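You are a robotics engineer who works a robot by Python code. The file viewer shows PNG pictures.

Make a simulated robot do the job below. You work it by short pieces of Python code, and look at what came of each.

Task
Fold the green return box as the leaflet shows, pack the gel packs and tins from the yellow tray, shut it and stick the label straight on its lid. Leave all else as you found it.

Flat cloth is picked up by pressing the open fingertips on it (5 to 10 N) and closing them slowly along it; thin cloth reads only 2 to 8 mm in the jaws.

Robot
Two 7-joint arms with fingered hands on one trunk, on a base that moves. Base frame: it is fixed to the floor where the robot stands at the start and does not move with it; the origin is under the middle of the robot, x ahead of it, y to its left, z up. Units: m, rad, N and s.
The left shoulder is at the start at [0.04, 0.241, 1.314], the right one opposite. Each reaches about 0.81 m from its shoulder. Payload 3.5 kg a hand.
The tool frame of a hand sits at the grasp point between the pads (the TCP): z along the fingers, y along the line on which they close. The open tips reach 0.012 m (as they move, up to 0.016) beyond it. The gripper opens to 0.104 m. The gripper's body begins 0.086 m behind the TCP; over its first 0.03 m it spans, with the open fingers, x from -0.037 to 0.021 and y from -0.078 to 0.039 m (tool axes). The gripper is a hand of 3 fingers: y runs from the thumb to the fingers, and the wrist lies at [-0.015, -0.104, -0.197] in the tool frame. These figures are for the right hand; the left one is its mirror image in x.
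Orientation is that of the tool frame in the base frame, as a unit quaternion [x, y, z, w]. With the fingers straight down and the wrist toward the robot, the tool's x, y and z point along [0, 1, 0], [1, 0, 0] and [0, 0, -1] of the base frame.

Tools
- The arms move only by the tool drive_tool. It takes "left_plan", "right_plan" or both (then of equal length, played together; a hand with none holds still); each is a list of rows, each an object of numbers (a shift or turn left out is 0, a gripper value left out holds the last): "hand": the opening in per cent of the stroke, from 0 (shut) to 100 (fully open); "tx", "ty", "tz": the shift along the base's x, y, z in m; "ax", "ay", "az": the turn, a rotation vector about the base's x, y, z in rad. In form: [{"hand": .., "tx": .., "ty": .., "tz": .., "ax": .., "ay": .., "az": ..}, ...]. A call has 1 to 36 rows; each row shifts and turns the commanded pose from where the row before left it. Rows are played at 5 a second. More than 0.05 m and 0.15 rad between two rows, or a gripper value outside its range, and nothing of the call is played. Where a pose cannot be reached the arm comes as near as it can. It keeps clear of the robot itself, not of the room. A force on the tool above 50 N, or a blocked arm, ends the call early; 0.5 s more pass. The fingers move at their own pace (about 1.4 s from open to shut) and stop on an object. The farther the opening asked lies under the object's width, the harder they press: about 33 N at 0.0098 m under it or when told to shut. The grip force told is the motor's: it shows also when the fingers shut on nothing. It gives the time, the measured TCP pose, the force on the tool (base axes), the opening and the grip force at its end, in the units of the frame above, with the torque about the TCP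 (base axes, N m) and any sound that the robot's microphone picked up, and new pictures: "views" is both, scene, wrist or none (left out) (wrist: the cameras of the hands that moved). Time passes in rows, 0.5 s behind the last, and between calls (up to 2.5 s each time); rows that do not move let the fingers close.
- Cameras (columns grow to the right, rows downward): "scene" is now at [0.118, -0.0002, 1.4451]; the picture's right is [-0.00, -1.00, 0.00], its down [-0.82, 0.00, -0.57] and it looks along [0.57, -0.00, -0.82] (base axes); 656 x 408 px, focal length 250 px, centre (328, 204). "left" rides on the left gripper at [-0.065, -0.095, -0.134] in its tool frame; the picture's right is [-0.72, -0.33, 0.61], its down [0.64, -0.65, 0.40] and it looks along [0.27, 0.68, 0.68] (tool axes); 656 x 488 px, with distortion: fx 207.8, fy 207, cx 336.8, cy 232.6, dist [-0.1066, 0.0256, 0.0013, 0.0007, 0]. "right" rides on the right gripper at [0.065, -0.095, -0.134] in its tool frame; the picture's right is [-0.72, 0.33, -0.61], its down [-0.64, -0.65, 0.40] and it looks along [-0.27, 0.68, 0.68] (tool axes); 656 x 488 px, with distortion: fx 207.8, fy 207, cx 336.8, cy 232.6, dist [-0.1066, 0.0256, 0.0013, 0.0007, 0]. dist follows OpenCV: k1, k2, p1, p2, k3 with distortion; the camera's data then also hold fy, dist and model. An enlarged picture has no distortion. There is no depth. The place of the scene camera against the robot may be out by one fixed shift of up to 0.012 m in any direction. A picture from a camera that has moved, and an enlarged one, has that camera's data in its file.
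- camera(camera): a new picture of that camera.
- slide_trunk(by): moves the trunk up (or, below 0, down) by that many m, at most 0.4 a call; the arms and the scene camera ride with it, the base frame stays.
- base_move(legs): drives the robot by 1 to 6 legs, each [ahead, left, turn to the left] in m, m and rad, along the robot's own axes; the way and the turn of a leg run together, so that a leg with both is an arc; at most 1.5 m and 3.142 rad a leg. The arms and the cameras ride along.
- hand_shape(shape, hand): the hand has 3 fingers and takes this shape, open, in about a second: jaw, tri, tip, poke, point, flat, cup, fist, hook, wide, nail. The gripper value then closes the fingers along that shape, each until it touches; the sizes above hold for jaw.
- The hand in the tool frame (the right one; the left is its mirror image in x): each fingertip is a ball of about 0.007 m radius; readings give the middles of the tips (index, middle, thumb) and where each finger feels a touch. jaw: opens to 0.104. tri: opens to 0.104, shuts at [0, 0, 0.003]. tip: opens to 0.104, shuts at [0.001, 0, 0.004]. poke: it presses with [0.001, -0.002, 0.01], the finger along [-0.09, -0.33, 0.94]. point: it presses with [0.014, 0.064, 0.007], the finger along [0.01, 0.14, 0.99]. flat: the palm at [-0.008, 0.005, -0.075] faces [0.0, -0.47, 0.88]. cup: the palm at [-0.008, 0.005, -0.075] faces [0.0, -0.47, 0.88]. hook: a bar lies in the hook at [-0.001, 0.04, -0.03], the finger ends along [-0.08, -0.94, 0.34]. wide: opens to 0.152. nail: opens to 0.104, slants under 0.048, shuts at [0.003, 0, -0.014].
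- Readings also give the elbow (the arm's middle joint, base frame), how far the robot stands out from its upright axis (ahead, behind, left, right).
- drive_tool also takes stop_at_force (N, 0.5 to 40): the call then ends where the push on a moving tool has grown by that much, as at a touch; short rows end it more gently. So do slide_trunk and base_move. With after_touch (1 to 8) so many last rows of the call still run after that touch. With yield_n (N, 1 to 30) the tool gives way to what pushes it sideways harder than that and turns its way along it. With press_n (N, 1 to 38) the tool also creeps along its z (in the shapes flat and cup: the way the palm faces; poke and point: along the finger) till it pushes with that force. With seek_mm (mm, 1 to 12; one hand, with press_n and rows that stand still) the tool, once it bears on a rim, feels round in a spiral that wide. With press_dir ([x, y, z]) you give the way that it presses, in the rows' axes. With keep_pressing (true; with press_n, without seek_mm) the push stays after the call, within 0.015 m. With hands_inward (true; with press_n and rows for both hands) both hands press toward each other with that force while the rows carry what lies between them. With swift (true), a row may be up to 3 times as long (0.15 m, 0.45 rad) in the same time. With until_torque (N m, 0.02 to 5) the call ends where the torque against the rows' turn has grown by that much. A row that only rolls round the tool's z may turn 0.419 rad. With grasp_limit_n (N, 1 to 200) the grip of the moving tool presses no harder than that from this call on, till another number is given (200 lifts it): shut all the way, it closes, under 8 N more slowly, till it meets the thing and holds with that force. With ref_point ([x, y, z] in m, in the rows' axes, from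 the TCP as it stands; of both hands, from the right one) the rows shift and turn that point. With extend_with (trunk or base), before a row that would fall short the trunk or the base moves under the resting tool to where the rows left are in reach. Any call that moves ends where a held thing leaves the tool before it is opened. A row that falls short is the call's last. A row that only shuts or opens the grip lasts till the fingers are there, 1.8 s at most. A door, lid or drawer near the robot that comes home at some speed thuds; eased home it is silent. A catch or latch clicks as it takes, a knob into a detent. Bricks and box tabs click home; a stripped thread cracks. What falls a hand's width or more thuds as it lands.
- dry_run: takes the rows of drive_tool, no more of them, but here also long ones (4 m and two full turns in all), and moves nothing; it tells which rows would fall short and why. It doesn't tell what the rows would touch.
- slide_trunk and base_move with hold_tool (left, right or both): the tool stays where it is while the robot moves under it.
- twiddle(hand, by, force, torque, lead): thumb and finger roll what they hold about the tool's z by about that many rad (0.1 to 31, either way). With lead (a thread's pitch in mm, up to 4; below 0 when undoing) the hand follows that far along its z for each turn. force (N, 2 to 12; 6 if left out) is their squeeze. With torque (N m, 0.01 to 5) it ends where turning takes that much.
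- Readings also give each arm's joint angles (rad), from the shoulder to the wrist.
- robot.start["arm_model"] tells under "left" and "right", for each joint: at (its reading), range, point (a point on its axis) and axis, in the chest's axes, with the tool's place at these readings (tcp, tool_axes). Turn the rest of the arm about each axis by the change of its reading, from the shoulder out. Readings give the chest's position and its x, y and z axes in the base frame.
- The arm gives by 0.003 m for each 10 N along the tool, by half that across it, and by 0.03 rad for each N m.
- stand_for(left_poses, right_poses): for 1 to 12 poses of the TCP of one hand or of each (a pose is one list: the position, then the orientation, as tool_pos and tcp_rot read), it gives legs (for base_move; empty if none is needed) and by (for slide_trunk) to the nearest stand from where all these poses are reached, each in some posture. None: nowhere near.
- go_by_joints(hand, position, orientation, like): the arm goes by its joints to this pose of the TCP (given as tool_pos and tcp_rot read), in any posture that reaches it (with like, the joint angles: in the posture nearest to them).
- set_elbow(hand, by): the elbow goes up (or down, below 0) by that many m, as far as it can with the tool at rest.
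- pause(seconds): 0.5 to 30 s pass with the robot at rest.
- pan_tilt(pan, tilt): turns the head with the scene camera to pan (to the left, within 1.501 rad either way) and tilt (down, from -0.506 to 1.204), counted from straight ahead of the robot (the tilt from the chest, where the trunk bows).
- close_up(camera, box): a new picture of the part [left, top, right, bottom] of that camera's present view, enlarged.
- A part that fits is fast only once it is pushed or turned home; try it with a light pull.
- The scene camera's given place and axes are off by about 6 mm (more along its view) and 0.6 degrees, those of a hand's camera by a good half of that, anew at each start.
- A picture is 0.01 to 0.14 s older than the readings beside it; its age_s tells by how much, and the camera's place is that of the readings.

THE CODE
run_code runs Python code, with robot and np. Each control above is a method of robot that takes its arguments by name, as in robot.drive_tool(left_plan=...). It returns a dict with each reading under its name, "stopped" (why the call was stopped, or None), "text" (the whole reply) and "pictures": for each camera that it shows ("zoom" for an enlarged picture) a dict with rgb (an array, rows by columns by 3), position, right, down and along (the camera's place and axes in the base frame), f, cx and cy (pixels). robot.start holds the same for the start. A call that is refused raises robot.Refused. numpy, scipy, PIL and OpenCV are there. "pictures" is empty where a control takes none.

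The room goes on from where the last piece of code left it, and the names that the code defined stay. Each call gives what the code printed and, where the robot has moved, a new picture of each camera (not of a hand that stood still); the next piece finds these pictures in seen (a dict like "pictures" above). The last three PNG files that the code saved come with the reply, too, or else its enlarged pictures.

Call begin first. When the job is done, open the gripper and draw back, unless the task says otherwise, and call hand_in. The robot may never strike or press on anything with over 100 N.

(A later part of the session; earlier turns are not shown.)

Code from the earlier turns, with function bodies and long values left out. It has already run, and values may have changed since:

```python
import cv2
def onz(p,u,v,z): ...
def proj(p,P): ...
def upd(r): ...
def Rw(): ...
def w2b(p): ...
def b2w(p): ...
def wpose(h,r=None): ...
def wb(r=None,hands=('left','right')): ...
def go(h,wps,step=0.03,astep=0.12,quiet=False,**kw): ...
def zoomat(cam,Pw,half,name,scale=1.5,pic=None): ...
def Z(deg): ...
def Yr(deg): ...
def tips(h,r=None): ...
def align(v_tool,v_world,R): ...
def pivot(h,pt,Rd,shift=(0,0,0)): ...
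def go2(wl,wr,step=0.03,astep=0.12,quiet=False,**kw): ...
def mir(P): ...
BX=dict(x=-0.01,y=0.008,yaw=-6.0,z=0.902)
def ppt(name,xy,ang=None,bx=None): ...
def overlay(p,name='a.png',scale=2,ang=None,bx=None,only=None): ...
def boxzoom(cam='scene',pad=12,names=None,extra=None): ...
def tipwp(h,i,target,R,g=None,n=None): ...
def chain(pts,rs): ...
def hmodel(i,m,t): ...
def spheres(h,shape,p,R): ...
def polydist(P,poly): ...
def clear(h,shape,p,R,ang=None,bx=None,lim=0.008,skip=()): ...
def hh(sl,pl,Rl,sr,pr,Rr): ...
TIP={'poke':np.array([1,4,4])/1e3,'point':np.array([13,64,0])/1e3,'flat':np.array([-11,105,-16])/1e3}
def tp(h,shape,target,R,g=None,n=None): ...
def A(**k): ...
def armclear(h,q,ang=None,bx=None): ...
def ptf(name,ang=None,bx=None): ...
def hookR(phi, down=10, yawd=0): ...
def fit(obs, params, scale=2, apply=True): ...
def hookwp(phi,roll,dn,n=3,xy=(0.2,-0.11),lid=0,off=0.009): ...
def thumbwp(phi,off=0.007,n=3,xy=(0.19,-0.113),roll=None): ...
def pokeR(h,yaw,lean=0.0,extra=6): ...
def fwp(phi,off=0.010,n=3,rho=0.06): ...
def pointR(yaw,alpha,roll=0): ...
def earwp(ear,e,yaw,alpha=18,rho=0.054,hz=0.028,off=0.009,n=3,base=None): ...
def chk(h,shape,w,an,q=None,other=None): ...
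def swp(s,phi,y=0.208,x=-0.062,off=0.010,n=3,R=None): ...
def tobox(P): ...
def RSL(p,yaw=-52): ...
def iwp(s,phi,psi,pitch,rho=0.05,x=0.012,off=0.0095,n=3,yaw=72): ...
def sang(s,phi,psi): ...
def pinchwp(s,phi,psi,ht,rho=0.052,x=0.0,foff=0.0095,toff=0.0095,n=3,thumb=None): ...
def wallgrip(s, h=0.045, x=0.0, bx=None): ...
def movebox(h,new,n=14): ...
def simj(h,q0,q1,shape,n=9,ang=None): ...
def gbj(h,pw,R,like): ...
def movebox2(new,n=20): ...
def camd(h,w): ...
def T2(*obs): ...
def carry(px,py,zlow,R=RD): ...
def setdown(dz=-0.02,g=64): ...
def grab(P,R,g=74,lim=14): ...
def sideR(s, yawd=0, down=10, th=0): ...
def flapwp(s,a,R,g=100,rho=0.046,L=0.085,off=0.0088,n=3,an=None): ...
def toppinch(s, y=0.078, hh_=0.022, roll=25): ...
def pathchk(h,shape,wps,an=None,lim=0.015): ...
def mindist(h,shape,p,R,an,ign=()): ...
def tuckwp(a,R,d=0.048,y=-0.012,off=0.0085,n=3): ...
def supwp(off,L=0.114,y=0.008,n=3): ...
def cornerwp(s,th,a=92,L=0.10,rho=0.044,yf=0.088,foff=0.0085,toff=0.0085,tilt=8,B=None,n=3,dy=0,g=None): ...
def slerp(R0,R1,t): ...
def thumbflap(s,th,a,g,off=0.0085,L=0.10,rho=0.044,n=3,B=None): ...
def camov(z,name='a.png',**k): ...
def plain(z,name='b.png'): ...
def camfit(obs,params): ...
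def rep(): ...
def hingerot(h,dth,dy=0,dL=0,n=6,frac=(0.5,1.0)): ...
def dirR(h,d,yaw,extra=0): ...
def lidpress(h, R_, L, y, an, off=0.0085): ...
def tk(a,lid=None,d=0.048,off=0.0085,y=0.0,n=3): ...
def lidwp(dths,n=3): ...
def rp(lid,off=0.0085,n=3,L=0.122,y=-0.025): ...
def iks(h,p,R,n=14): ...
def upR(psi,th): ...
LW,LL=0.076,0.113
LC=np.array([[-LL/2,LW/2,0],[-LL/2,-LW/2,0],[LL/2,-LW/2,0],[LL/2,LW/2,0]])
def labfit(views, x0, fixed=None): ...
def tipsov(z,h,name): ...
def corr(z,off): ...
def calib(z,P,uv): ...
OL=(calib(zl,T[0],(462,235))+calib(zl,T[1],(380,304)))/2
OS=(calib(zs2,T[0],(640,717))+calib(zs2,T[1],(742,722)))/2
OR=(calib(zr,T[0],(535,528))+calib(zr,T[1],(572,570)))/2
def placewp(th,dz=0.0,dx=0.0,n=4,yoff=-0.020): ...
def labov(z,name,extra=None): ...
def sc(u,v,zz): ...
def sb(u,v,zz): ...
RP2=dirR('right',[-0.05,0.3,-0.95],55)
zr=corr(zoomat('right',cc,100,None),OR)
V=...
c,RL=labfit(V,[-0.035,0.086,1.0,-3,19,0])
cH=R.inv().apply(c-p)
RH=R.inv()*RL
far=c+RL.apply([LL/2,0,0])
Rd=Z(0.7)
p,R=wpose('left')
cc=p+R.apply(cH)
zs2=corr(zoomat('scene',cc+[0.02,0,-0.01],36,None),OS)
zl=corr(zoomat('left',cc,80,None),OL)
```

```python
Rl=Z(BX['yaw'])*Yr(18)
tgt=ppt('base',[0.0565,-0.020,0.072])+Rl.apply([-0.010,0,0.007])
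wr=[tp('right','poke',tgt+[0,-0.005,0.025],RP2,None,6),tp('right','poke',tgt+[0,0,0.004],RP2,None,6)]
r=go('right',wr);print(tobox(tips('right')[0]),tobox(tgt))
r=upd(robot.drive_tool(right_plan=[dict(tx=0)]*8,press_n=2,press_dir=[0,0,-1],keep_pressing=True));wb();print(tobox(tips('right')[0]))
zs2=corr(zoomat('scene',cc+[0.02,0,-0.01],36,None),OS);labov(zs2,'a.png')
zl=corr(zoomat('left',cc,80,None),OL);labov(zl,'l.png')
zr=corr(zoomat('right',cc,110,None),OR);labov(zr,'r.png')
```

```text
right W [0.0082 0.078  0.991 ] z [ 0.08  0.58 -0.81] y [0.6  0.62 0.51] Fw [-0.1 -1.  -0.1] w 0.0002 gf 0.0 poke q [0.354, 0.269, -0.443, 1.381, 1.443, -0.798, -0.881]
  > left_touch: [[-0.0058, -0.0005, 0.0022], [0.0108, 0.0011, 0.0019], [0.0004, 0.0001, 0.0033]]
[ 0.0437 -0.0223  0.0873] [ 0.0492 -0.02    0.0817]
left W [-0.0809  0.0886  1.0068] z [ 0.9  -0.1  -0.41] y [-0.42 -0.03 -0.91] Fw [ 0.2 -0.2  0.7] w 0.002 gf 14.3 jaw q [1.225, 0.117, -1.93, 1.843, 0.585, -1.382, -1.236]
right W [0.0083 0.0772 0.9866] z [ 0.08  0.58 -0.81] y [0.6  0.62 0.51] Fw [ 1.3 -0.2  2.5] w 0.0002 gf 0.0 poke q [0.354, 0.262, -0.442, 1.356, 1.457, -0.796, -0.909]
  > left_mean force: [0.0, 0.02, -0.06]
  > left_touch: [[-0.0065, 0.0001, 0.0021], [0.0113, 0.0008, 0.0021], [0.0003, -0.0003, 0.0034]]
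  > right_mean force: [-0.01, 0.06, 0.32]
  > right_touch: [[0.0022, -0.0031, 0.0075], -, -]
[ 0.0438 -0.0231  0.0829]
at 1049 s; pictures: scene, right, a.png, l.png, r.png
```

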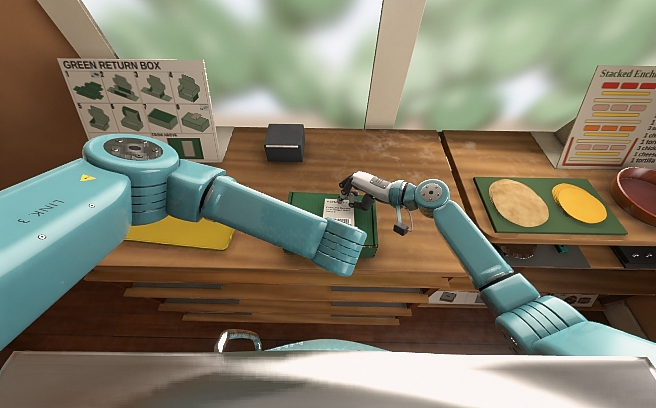

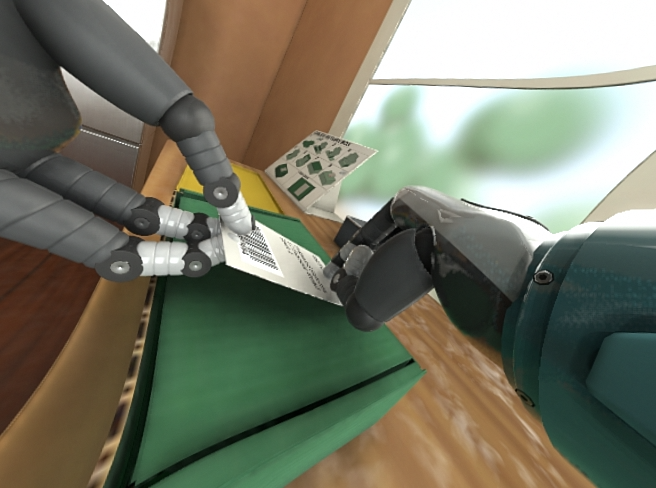

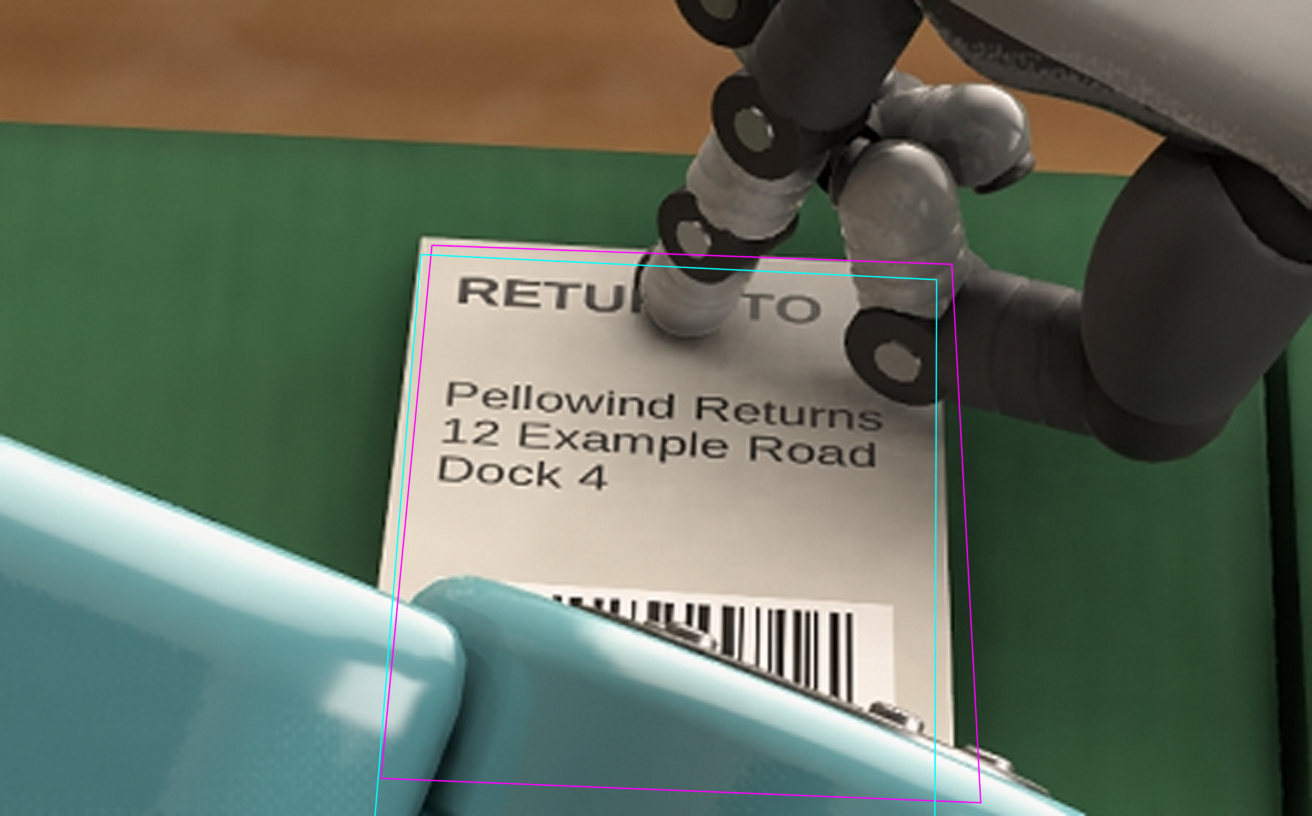

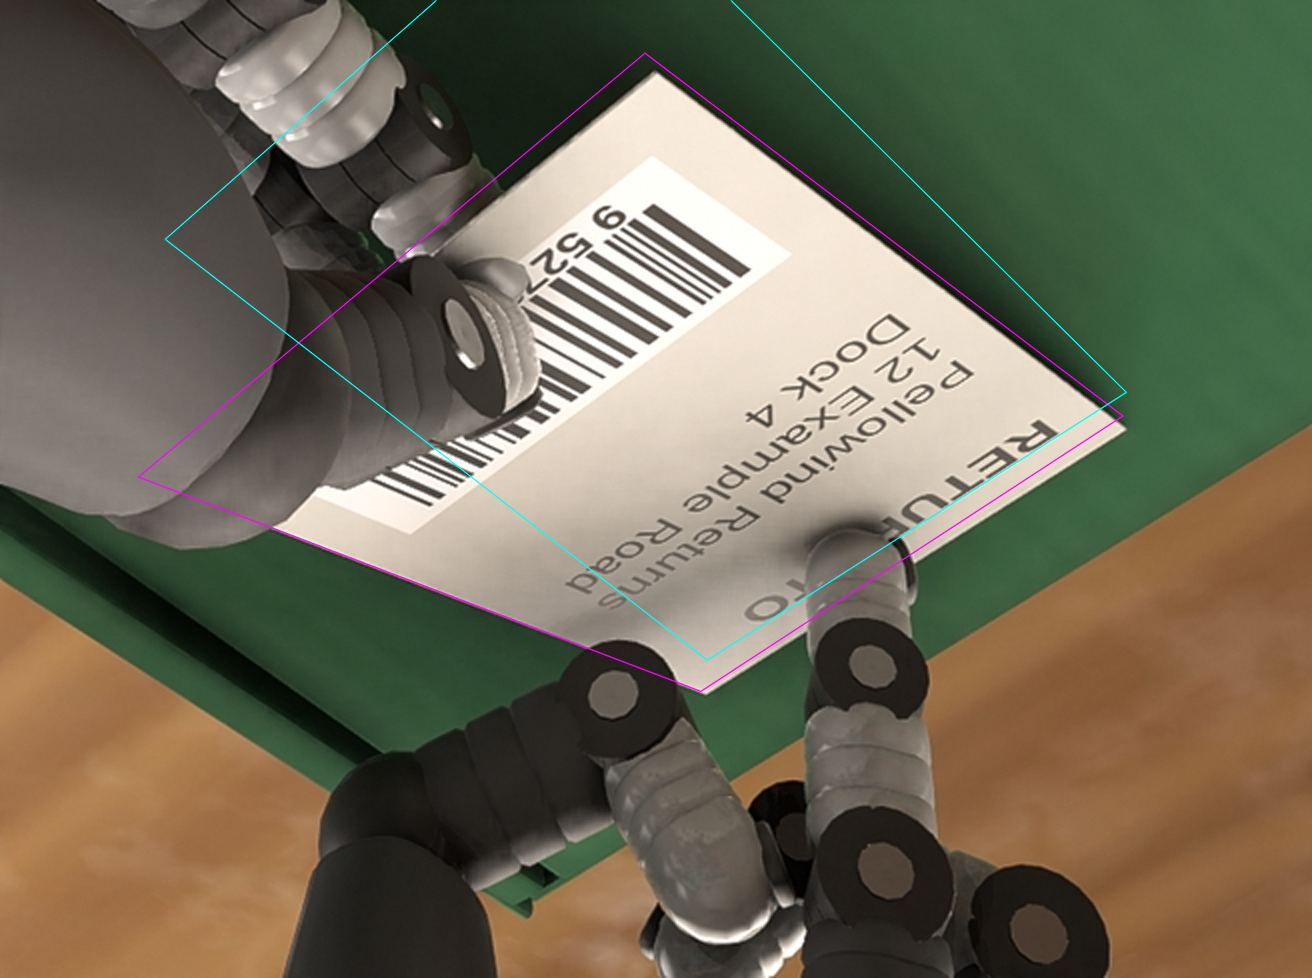

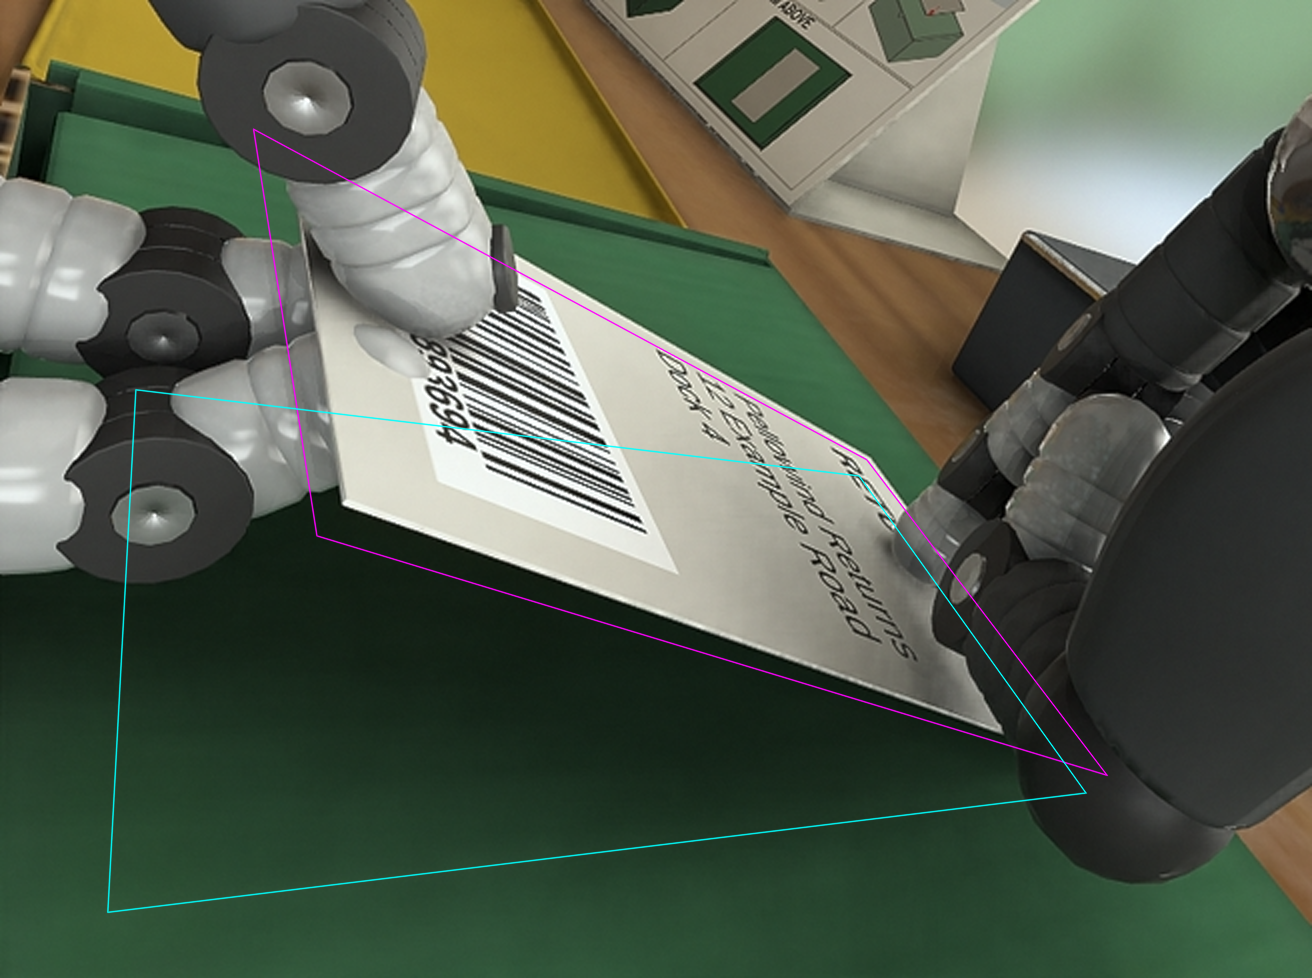

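```python
p,R=wpose('left');ex=Z(BX['yaw']).apply([1,0,0])
print(clear('left',('jaw',8),p,R,lim=0.012))
r=go('left',[(None,None,4,3),(None,None,8,3),(p-ex*0.005,None,8,5),(None,None,8,2)]);wb();print(tobox(tips('left')).round(4),tobox(tips('right')[0]))
zs2=corr(zoomat('scene',cc+[0.02,0,-0.01],36,None),OS);labov(zs2,'a.png')
zr=corr(zoomat('right',cc,110,None),OR);labov(zr,'r.png')
```

```text
F/m1:9 F/m2:7
left W [-0.0859  0.0899  1.0056] z [ 0.9  -0.1  -0.42] y [-0.42 -0.03 -0.91] Fw [-0.2 -0.  -0.3] w 0.0071 gf 0.1 jaw q [1.22, 0.119, -1.936, 1.857, 0.576, -1.393, -1.223]
  > left_mean force: [0.22, -0.09, 0.13]
  > right_mean force: [-0.31, 0.22, 1.25]
  > right_touch: [[0.0012, -0.0025, 0.0066], -, -]
left W [-0.0859  0.0899  1.0056] z [ 0.9  -0.1  -0.42] y [-0.42 -0.03 -0.91] Fw [-0.2 -0.  -0.3] w 0.0071 gf 0.1 jaw q [1.22, 0.119, -1.936, 1.857, 0.576, -1.393, -1.223]
right W [0.0073 0.0777 0.9842] z [ 0.08  0.58 -0.81] y [0.6  0.62 0.51] Fw [1.2 0.7 2.1] w 0.0002 gf 0.1 poke q [0.354, 0.26, -0.44, 1.351, 1.461, -0.796, -0.916]
  > left_mean force: [0.22, -0.09, 0.13]
  > right_mean force: [-0.31, 0.22, 1.25]
  > right_touch: [[0.0012, -0.0025, 0.0066], -, -]
[[-0.0496 -0.0128  0.0942]
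 [-0.0509 -0.03    0.0948]
 [-0.0438 -0.0192  0.1111]] [ 0.0428 -0.0227  0.0805]
at 1052 s; pictures: scene, left, a.png, r.png
```

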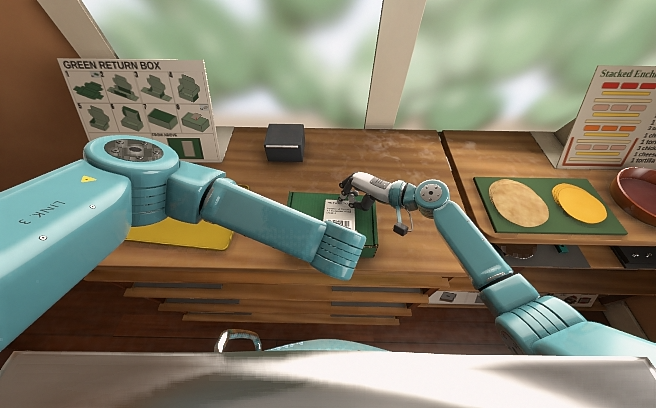

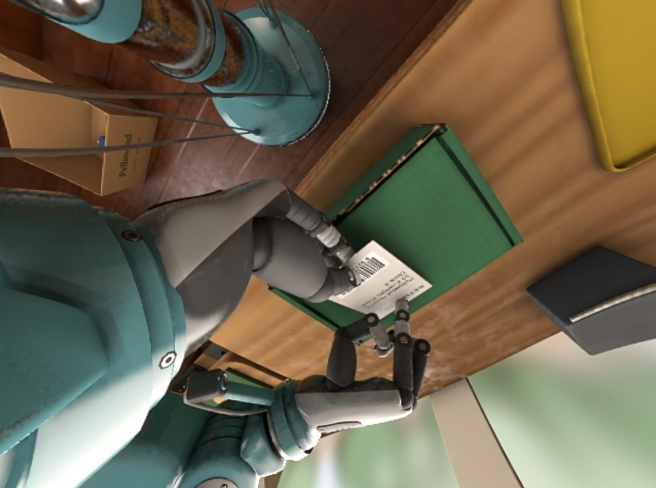

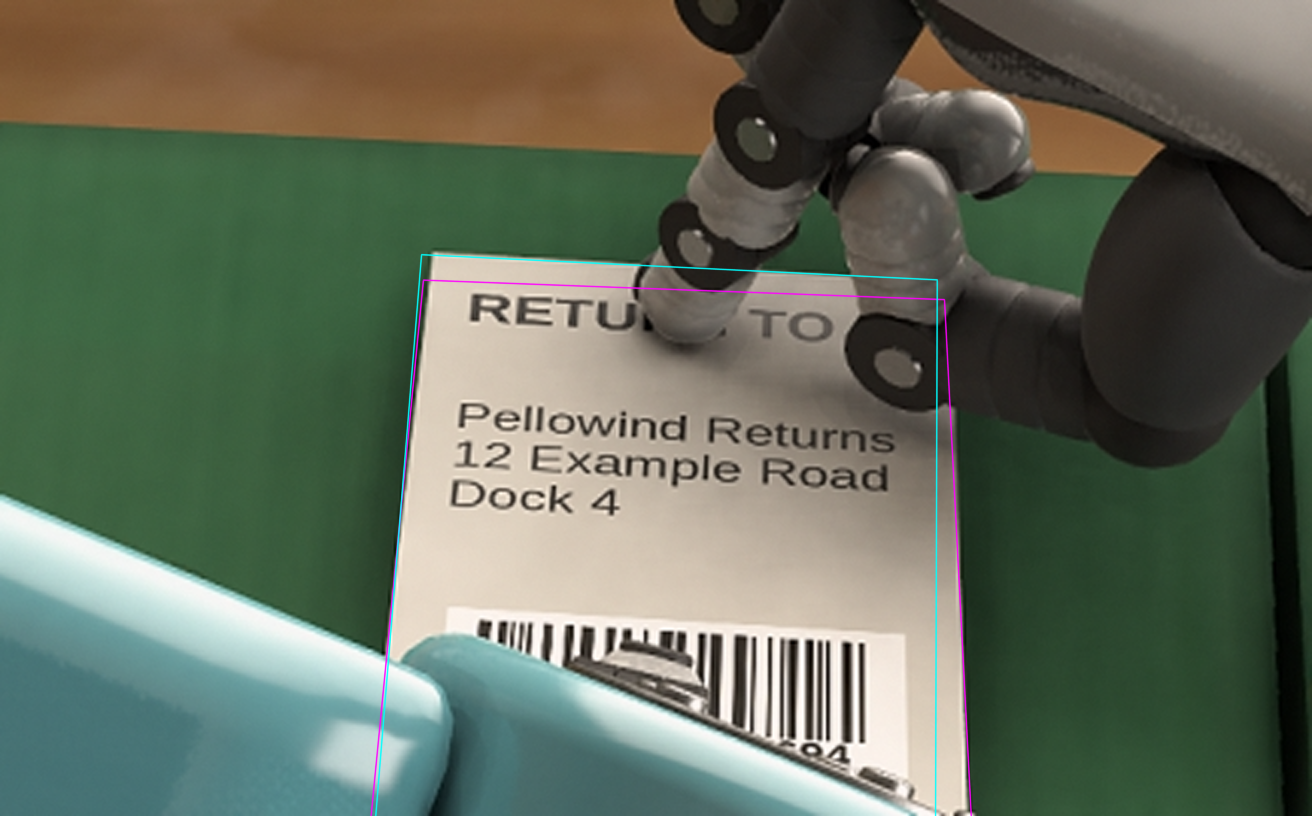

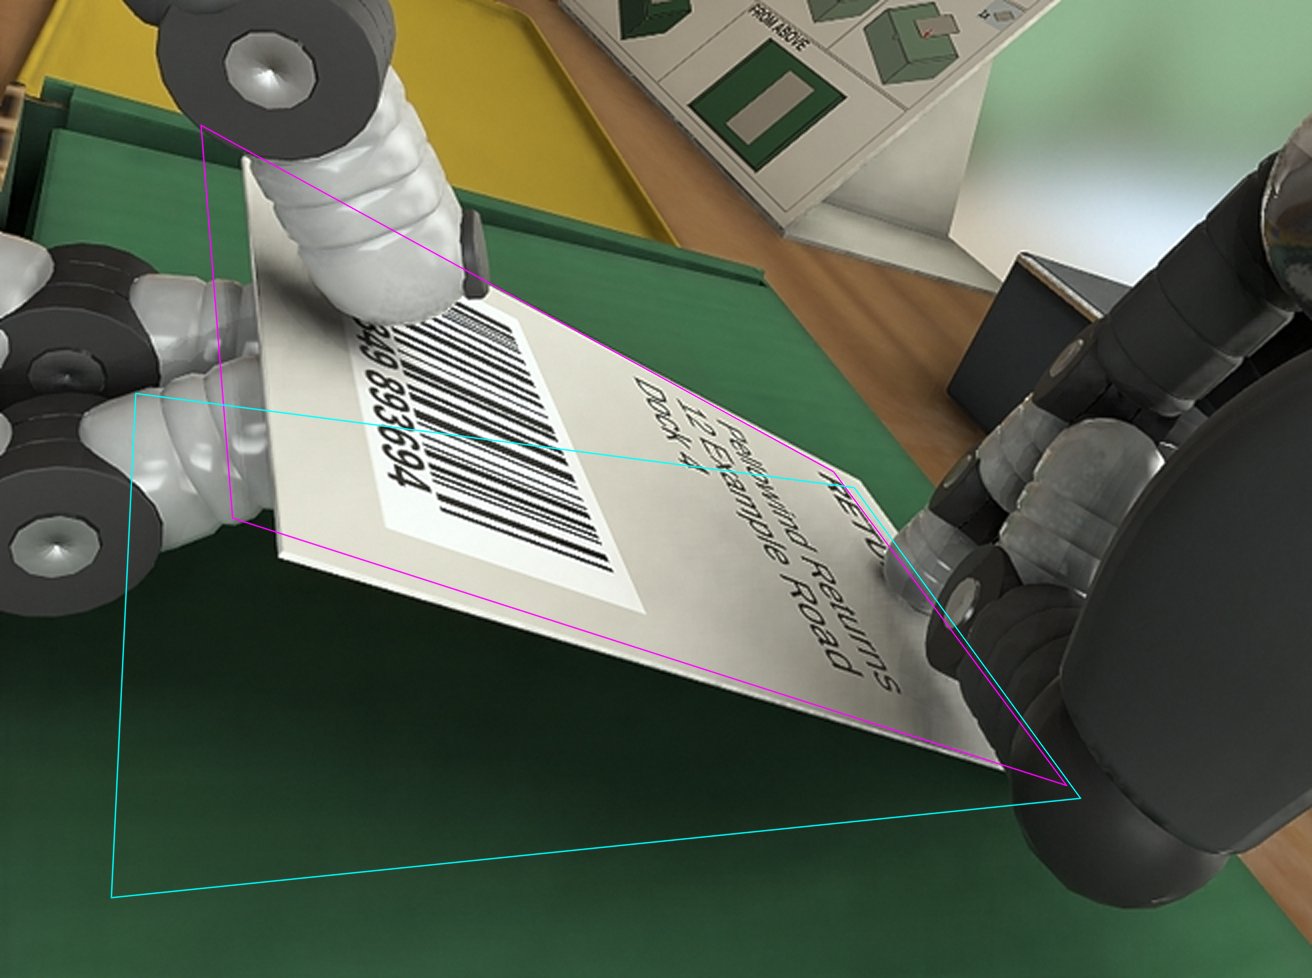

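```python
p,R=wpose('left')
r=go('left',[(p-ex*0.008+[0,0,-0.001],None,8,8),(p-ex*0.018+[0,0,-0.001],None,8,10),(None,None,8,3)]);wb();print(tobox(tips('left')).round(4),tobox(tips('right')[0]))
zs2=corr(zoomat('scene',cc+[0.0,0,-0.015],40,None),OS);labov(zs2,'a.png')
zr=corr(zoomat('right',cc+[0,0,-0.015],120,None),OR);labov(zr,'r.png')
```

```text
left W [-0.1012  0.0895  1.0049] z [ 0.9  -0.1  -0.42] y [-0.42 -0.03 -0.91] Fw [-0.4  0.3  0. ] w 0.0077 gf 0.1 jaw q [1.206, 0.112, -1.946, 1.899, 0.555, -1.433, -1.187]
  > left_mean force: [-0.01, 0.09, -0.28]
  > right_mean force: [-0.24, 0.11, 0.06]
  > right_touch: [[0.0006, -0.003, 0.0069], -, -]
left W [-0.1012  0.0895  1.0049] z [ 0.9  -0.1  -0.42] y [-0.42 -0.03 -0.91] Fw [-0.4  0.3  0. ] w 0.0077 gf 0.1 jaw q [1.206, 0.112, -1.946, 1.899, 0.555, -1.433, -1.187]
right W [0.0072 0.0765 0.9815] z [ 0.08  0.58 -0.81] y [0.6  0.62 0.51] Fw [0.7 1.  0.5] w 0.0002 gf 0.0 poke q [0.353, 0.257, -0.438, 1.339, 1.466, -0.796, -0.932]
  > left_mean force: [-0.01, 0.09, -0.28]
  > right_mean force: [-0.24, 0.11, 0.06]
  > right_touch: [[0.0006, -0.003, 0.0069], -, -]
[[-0.0656 -0.0143  0.0909]
 [-0.0657 -0.0319  0.0914]
 [-0.0568 -0.0186  0.1123]] [ 0.0421 -0.0255  0.0768]
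at 1057 s; pictures: scene, right, left, a.png, r.png
```

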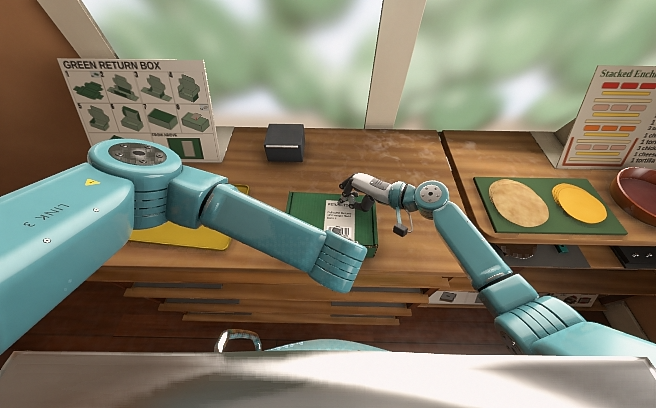

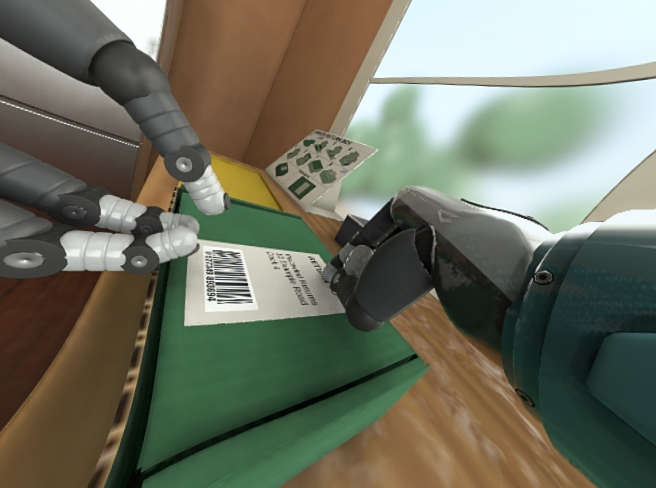

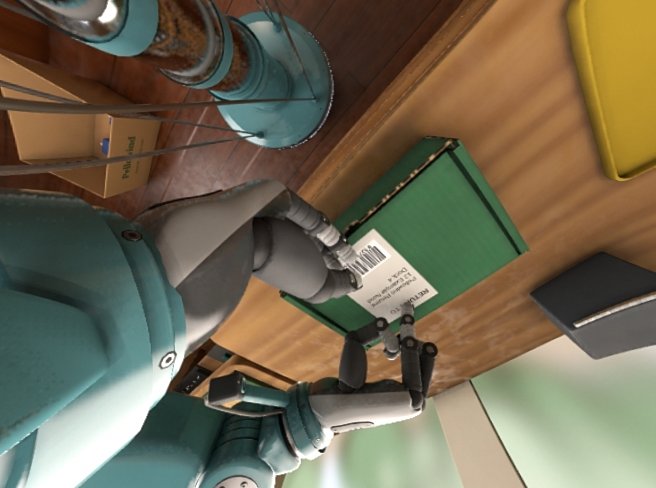

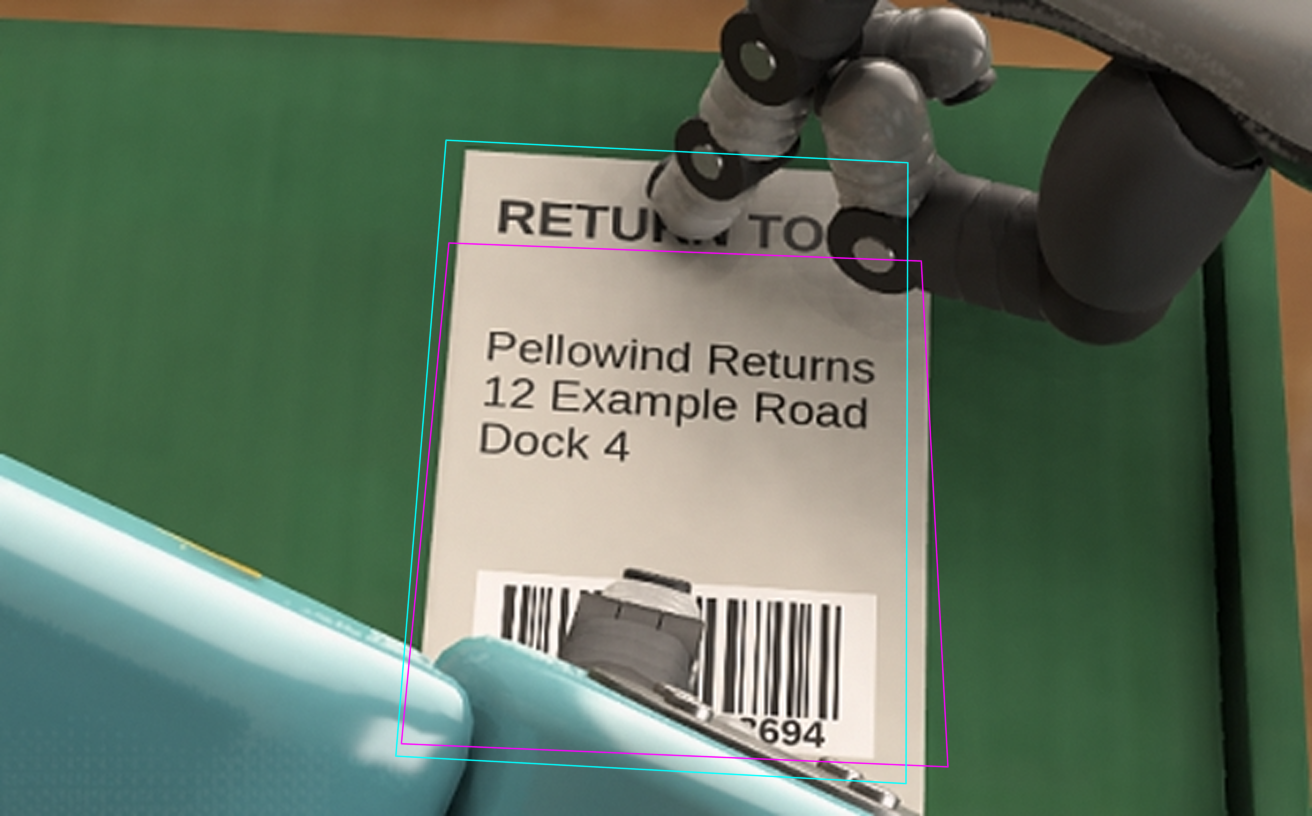

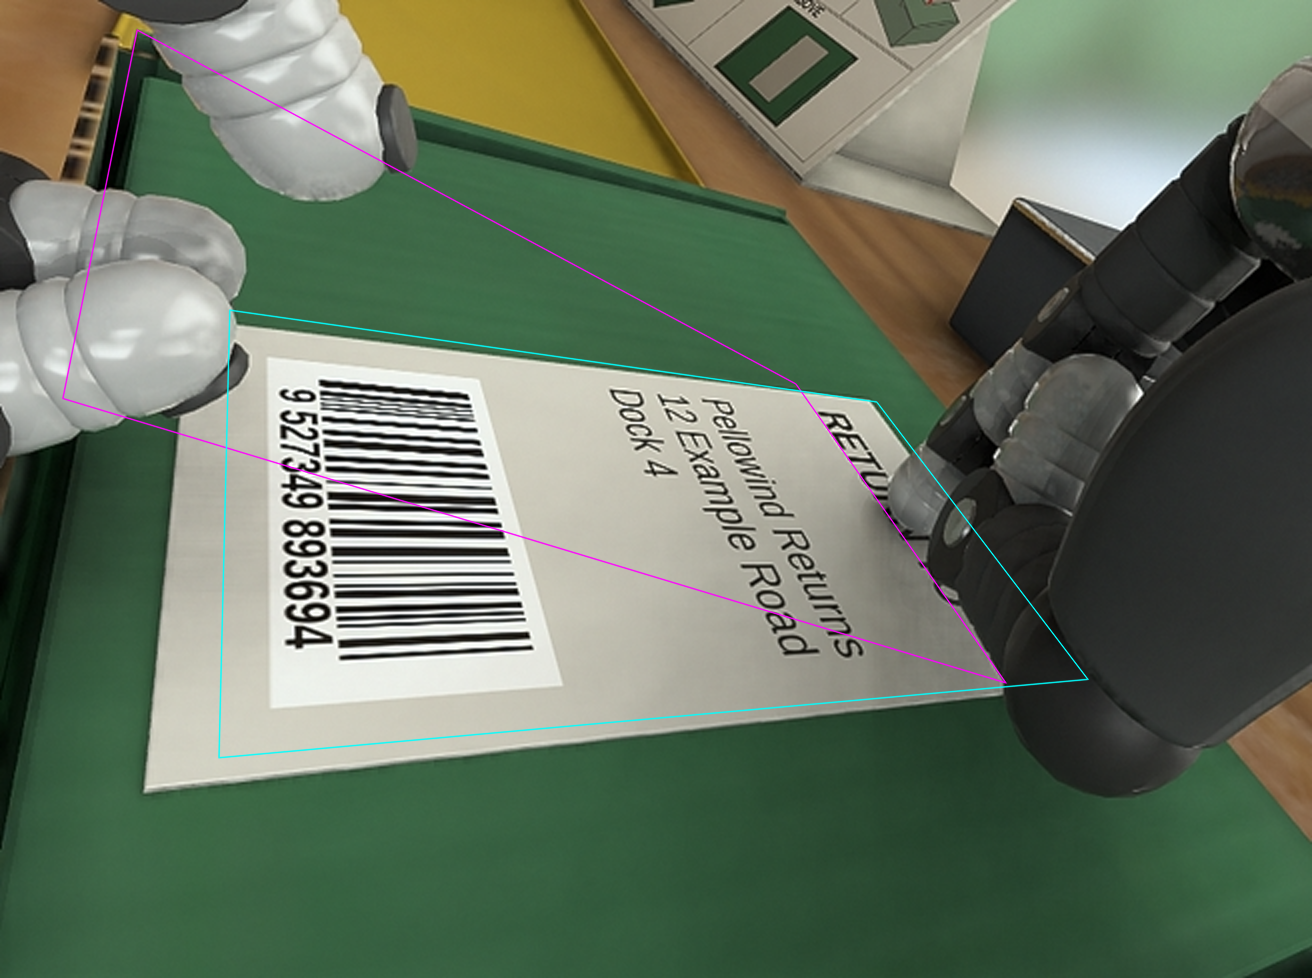

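```python
p,R=wpose('left')
r=go('left',[(p+[-0.005,0,0.03],None,8,4),(np.array([-0.06,0.20,1.07]),None,8,8),(np.array([0.0,0.33,1.07]),Z(-15)*R,20,8)],quiet=True)
p,R=wpose('right')
r=go('right',[(p+[0,0,0.01],None,None,4),(p+[0,-0.03,0.04],None,None,3),(p+[-0.02,-0.13,0.05],None,None,4)]);wb()
zb=corr(boxzoom('scene'),OS);plain(zb,'a.png')
def measure(zb):
    im=np.ascontiguousarray(zb['rgb']);g=im.astype(float)
    m=((g[...,0]>130)&(g[...,2]>110)&(g[...,1]>130)).astype(np.uint8)
    poly=proj(zb,w2b(ppt('base',[[-0.069,-0.1,0.07],[0.072,-0.1,0.07],[0.072,0.1,0.07],[-0.069,0.1,0.07]])))
    mm=np.zeros_like(m);cv2.fillPoly(mm,[np.round(poly).astype(np.int32)],1);m*=mm
    cs,_=cv2.findContours(m,cv2.RETR_EXTERNAL,cv2.CHAIN_APPROX_NONE);cn=max(cs,key=cv2.contourArea)[:,0]
    M,t=ptf('lid');n=Rw().apply(M[:,2]);o=w2b(ppt('lid',[0.2,0,-0.0028]))
    P=[]
    for u,v in cn:
        d=np.array(zb['along'])+(u-zb['cx'])/zb['f']*np.array(zb['right'])+(v-zb['cy'])/zb['f']*np.array(zb['down'])
        P.append(b2w(zb['position']+d*((o-zb['position'])@n)/(d@n)))
    P=tobox(np.array(P))[:,:2];c=(P.max(0)+P.min(0))/2;Q=P-c;out=[]
    for ax,sg in ((0,1),(0,-1),(1,1),(1,-1)):
        half=(LL/2,LW/2);s=(Q[:,ax]*sg>half[ax]-0.004)&(np.abs(Q[:,1-ax])<half[1-ax]-0.006)
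        k,b=np.polyfit(Q[s,1-ax],Q[s,ax],1);out.append((round(b+c[ax],4),round(np.degrees(np.arctan(k))*(-1 if ax==0 else 1),2)))
    print('edges (pos, yaw vs box): back,front,left,right',out)
measure(zb)
```

```text
right W [-0.0116 -0.0549  1.0305] z [ 0.08  0.58 -0.81] y [0.6  0.62 0.51] Fw [-0.5  0.6  0.2] w 0.0002 gf 0.0 poke q [0.246, 0.536, -0.239, 1.543, 1.663, -0.981, -0.913]
left W [-0.0044  0.3312  1.0693] z [ 0.85 -0.32 -0.41] y [-0.41  0.07 -0.91] Fw [ 0.5 -0.   0.1] w 0.0198 gf 0.1 jaw q [1.602, 0.99, -2.089, 2.077, 0.859, -0.773, -2.047]
right W [-0.0116 -0.0549  1.0305] z [ 0.08  0.58 -0.81] y [0.6  0.62 0.51] Fw [-0.5  0.6  0.2] w 0.0002 gf 0.0 poke q [0.246, 0.536, -0.239, 1.543, 1.663, -0.981, -0.913]
edges (pos, yaw vs box): back,front,left,right [(np.float64(0.0527), np.float64(-0.6)), (np.float64(-0.0606), np.float64(-0.52)), (np.float64(0.0151), np.float64(-0.55)), (np.float64(-0.0607), np.float64(-0.53))]
at 1064 s; pictures: scene, right, left, a.png
```

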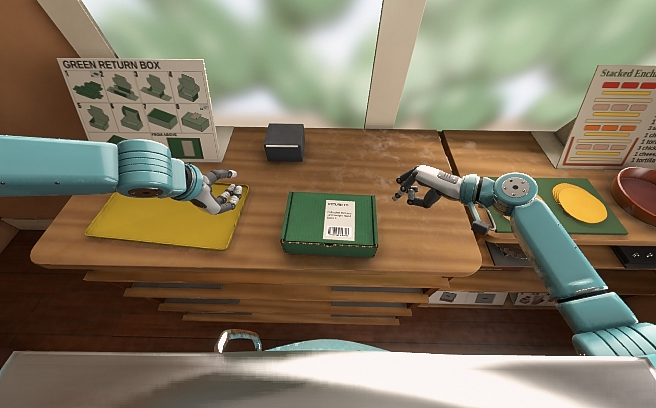

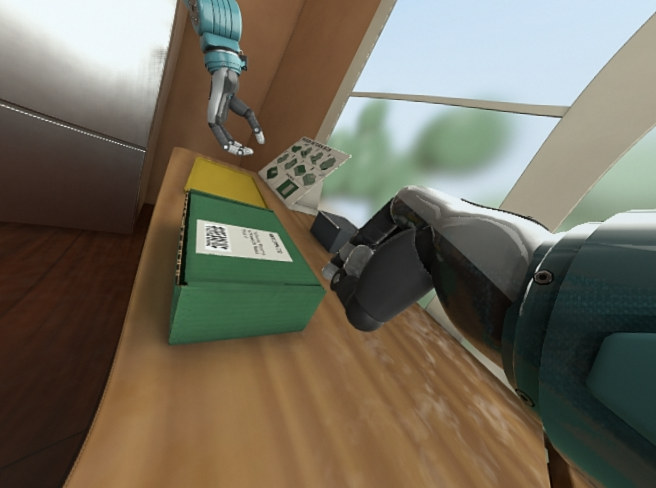

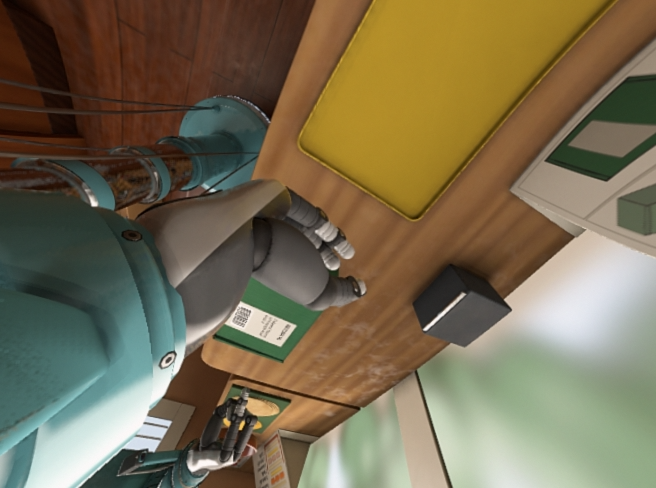

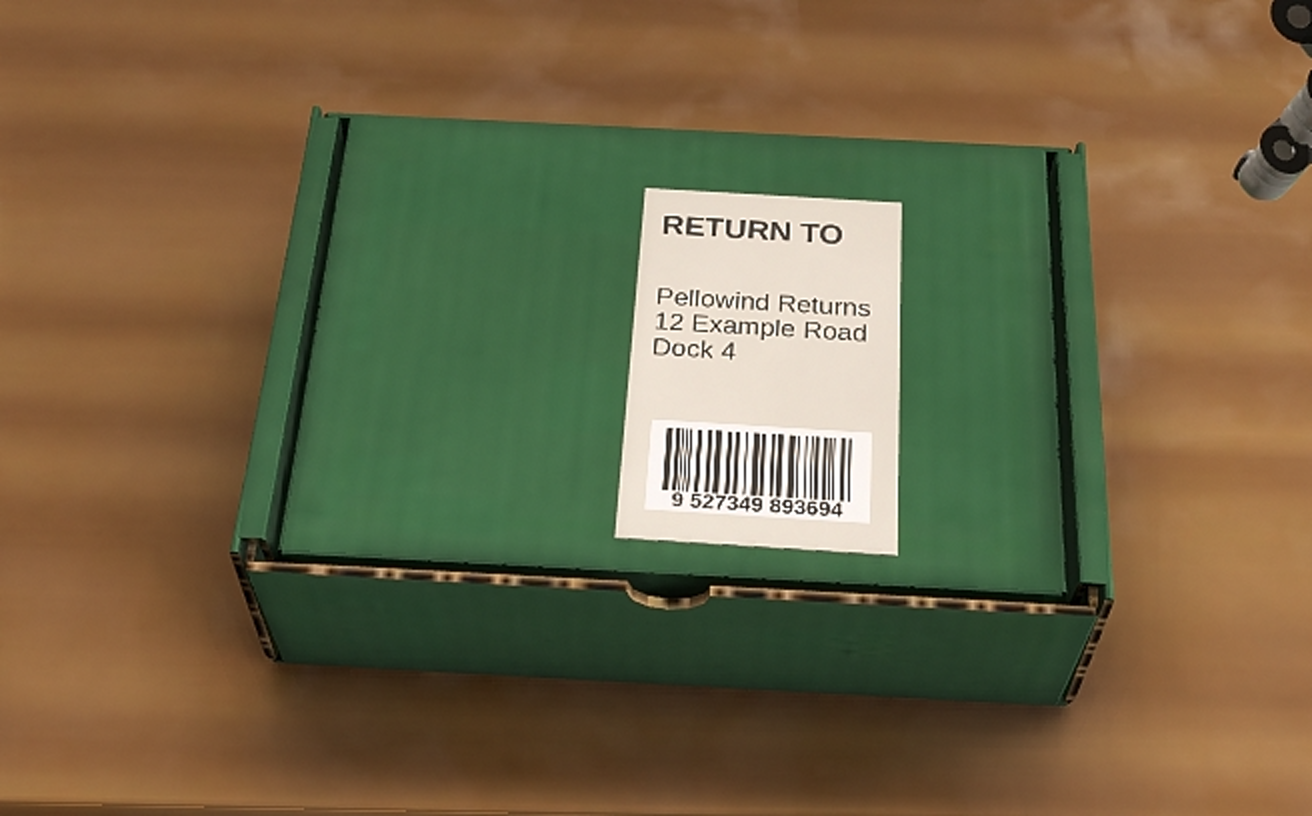

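```python
RP3=dirR('right',[0.0,0.2,-0.98],50);TIP['poke']=np.array([0.0003,0.0045,0.0045])
def lz(x): return 0.0705-(0.074-x)*0.028+0.001
def onlab(x,y,h,n=3): return tp('right','poke',ppt('base',[x,y,lz(x)+0.0065+h]),RP3,None,n)
r=go('right',[onlab(-0.004,-0.05,0.04,6),onlab(-0.004,-0.0228,0.012,4),onlab(-0.004,-0.0228,0.004,4)],quiet=True)
print(tobox(tips('right')[0]))
dv=Rw().apply(Z(BX['yaw']).apply([0.0055,0.003,0]))/8
r=upd(robot.drive_tool(right_plan=[dict(tx=0)]*12,press_n=1.2,press_dir=[0,0,-1]));wb(r,('right',));print(tobox(tips('right')[0]))
r=upd(robot.drive_tool(right_plan=[dict(tx=float(dv[0]),ty=float(dv[1]))]*8+[dict(tx=0)]*3,press_n=1.2,press_dir=[0,0,-1]));wb(r,('right',));print(tobox(tips('right')[0]))
p,R=wpose('right')
r=go('right',[(p+[0,0,0.01],None,None,4),(p+[0,-0.03,0.04],None,None,3),(p+[0,-0.13,0.05],None,None,4)],quiet=True)
zb=corr(boxzoom('scene'),OS);plain(zb,'a.png');measure(zb)
```

```text
[-0.0089 -0.0234  0.0812]
right W [-0.0434  0.0796  0.9797] z [ 0.14  0.49 -0.86] y [0.63 0.63 0.46] Fw [0.8 1.3 1.6] w 0.0002 gf 0.2 poke q [0.169, 0.335, -0.497, 1.677, 1.114, -0.679, -0.597]
  > left_mean force: [0.0, 0.14, 0.16]
  > right_mean force: [-0.04, 0.28, 0.31]
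  > right_touch: [[-0.0013, 0.0001, 0.0091], -, -]
[-0.0067 -0.0233  0.0763]
right W [-0.0377  0.0821  0.9797] z [ 0.15  0.49 -0.86] y [0.63 0.62 0.47] Fw [-1.2  0.6  1.8] w 0.0002 gf 0.0 poke q [0.19, 0.326, -0.503, 1.653, 1.119, -0.679, -0.602]
  > left_mean force: [-0.04, -0.02, -0.02]
  > right_mean force: [-0.45, -0.28, 1.5]
  > right_touch: [[-0.0008, 0.0001, 0.0094], -, -]
[-0.0024 -0.0209  0.0758]
edges (pos, yaw vs box): back,front,left,right [(np.float64(0.0527), np.float64(-0.57)), (np.float64(-0.0607), np.float64(-0.55)), (np.float64(0.0152), np.float64(-0.53)), (np.float64(-0.0607), np.float64(-0.53))]
at 1076 s; pictures: scene, right, a.png
```

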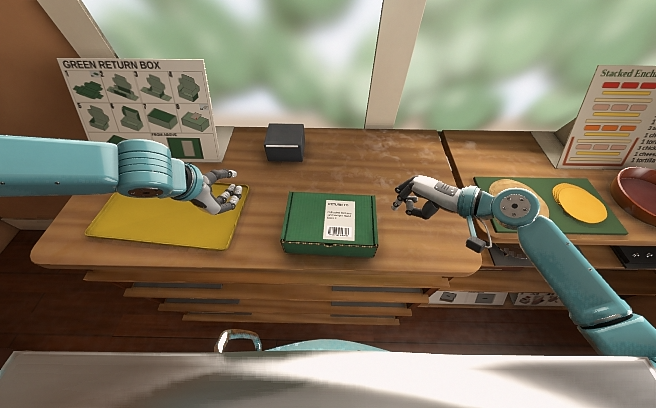

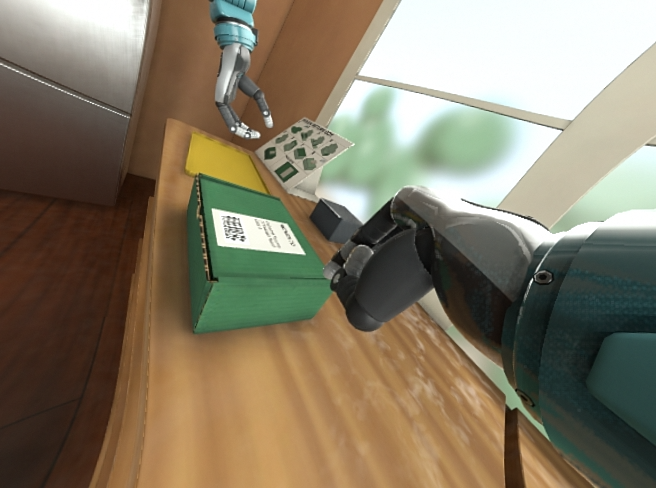

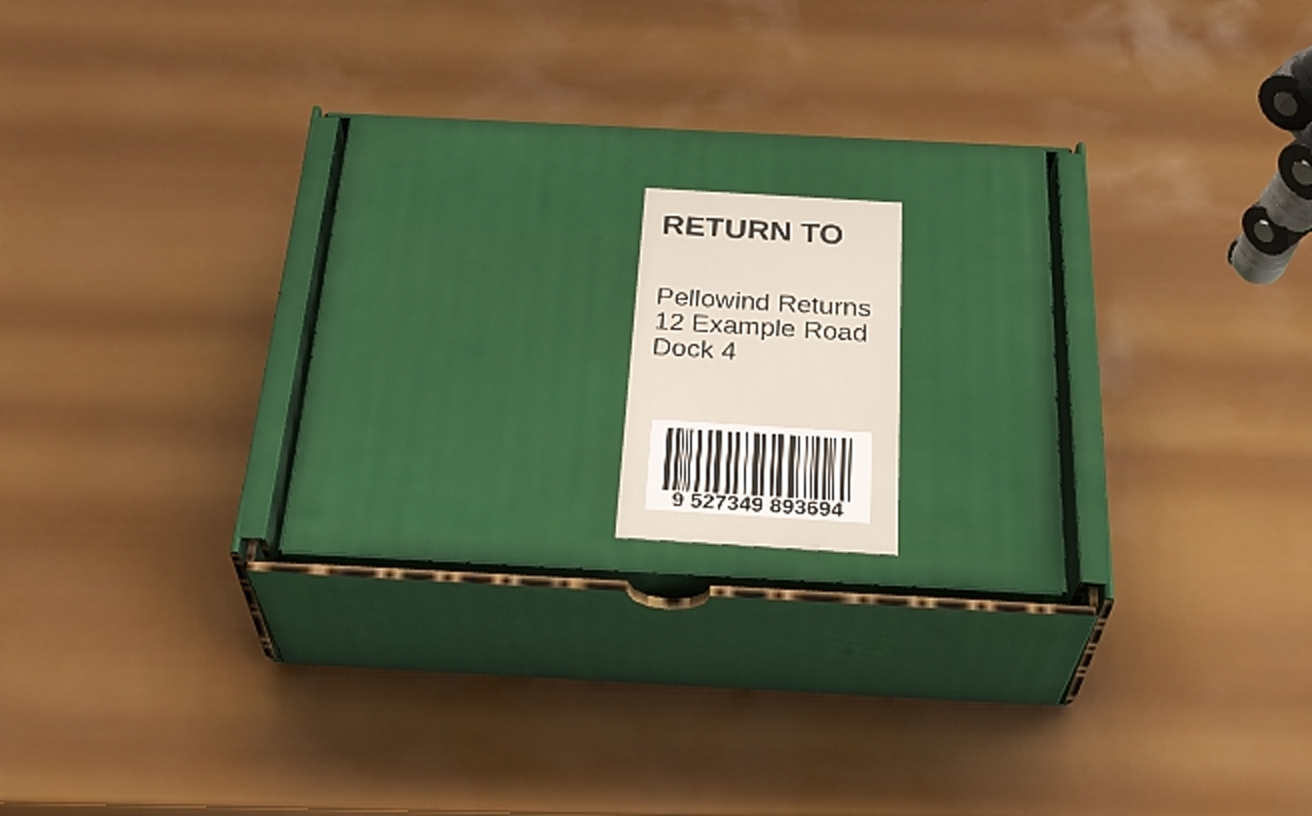

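```python
r=go('right',[onlab(-0.002,-0.05,0.04,6)],quiet=True)
pts=[(-0.004,-0.023),(0.040,-0.023),(0.040,0.004),(-0.004,0.004),(-0.048,0.004),(-0.048,-0.023),(-0.048,-0.050),(-0.004,-0.050),(0.040,-0.050)]
for x,y in pts:
    r=go('right',[onlab(x+0.003,y,0.010,3),onlab(x+0.003,y,0.002,3)],quiet=True)
    r=upd(robot.drive_tool(right_plan=[dict(tx=0)]*14,press_n=7,press_dir=[0,0,-1]))
    extra=[l for l in r['text'].split('\n') if 'sound' in l or 'click' in l or 'heard' in l]
    print((x,y),tobox(tips('right')[0]).round(4),Rw().inv().apply(r['right_force']).round(1),r['stopped'],extra)
    if r['stopped']: break
    p,R=wpose('right');r=go('right',[(p+[0,0,0.014],None,None,3)],quiet=True)
p,R=wpose('right')
r=go('right',[(p+[0,-0.02,0.03],None,None,3),(p+[-0.03,-0.12,0.05],None,None,4)],quiet=True)
zb=corr(boxzoom('scene'),OS);plain(zb,'a.png');measure(zb)
```

```text
(-0.004, -0.023) [-0.0073 -0.0259  0.0764] [1.4 2.5 7.5] None []
(0.04, -0.023) [ 0.0386 -0.0261  0.0779] [-3.1 -1.5  6.8] None []
(0.04, 0.004) [0.04   0.0018 0.0774] [-0.8 -1.3  6.6] None []
(-0.004, 0.004) [-0.0022  0.0003  0.0775] [-1.3 -1.4  5.2] None []
(-0.048, 0.004) [-0.0495  0.0042  0.0749] [-2.3 -0.8  6.8] None []
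(-0.048, -0.023) [-0.0503 -0.0259  0.0756] [-2.6 -0.2  7.7] None []
(-0.048, -0.05) [-0.0491 -0.0537  0.0738] [0.1 1.  5.9] None []
(-0.004, -0.05) [-0.0045 -0.0534  0.075 ] [-2.6 -1.8  7.4] None []
(0.04, -0.05) [ 0.0399 -0.0529  0.0768] [-2.1 -0.4  6.4] None []
edges (pos, yaw vs box): back,front,left,right [(np.float64(0.0529), np.float64(-0.55)), (np.float64(-0.0604), np.float64(-0.5)), (np.float64(0.0152), np.float64(-0.54)), (np.float64(-0.0606), np.float64(-0.5))]
at 1131 s; pictures: scene, right, a.png
```

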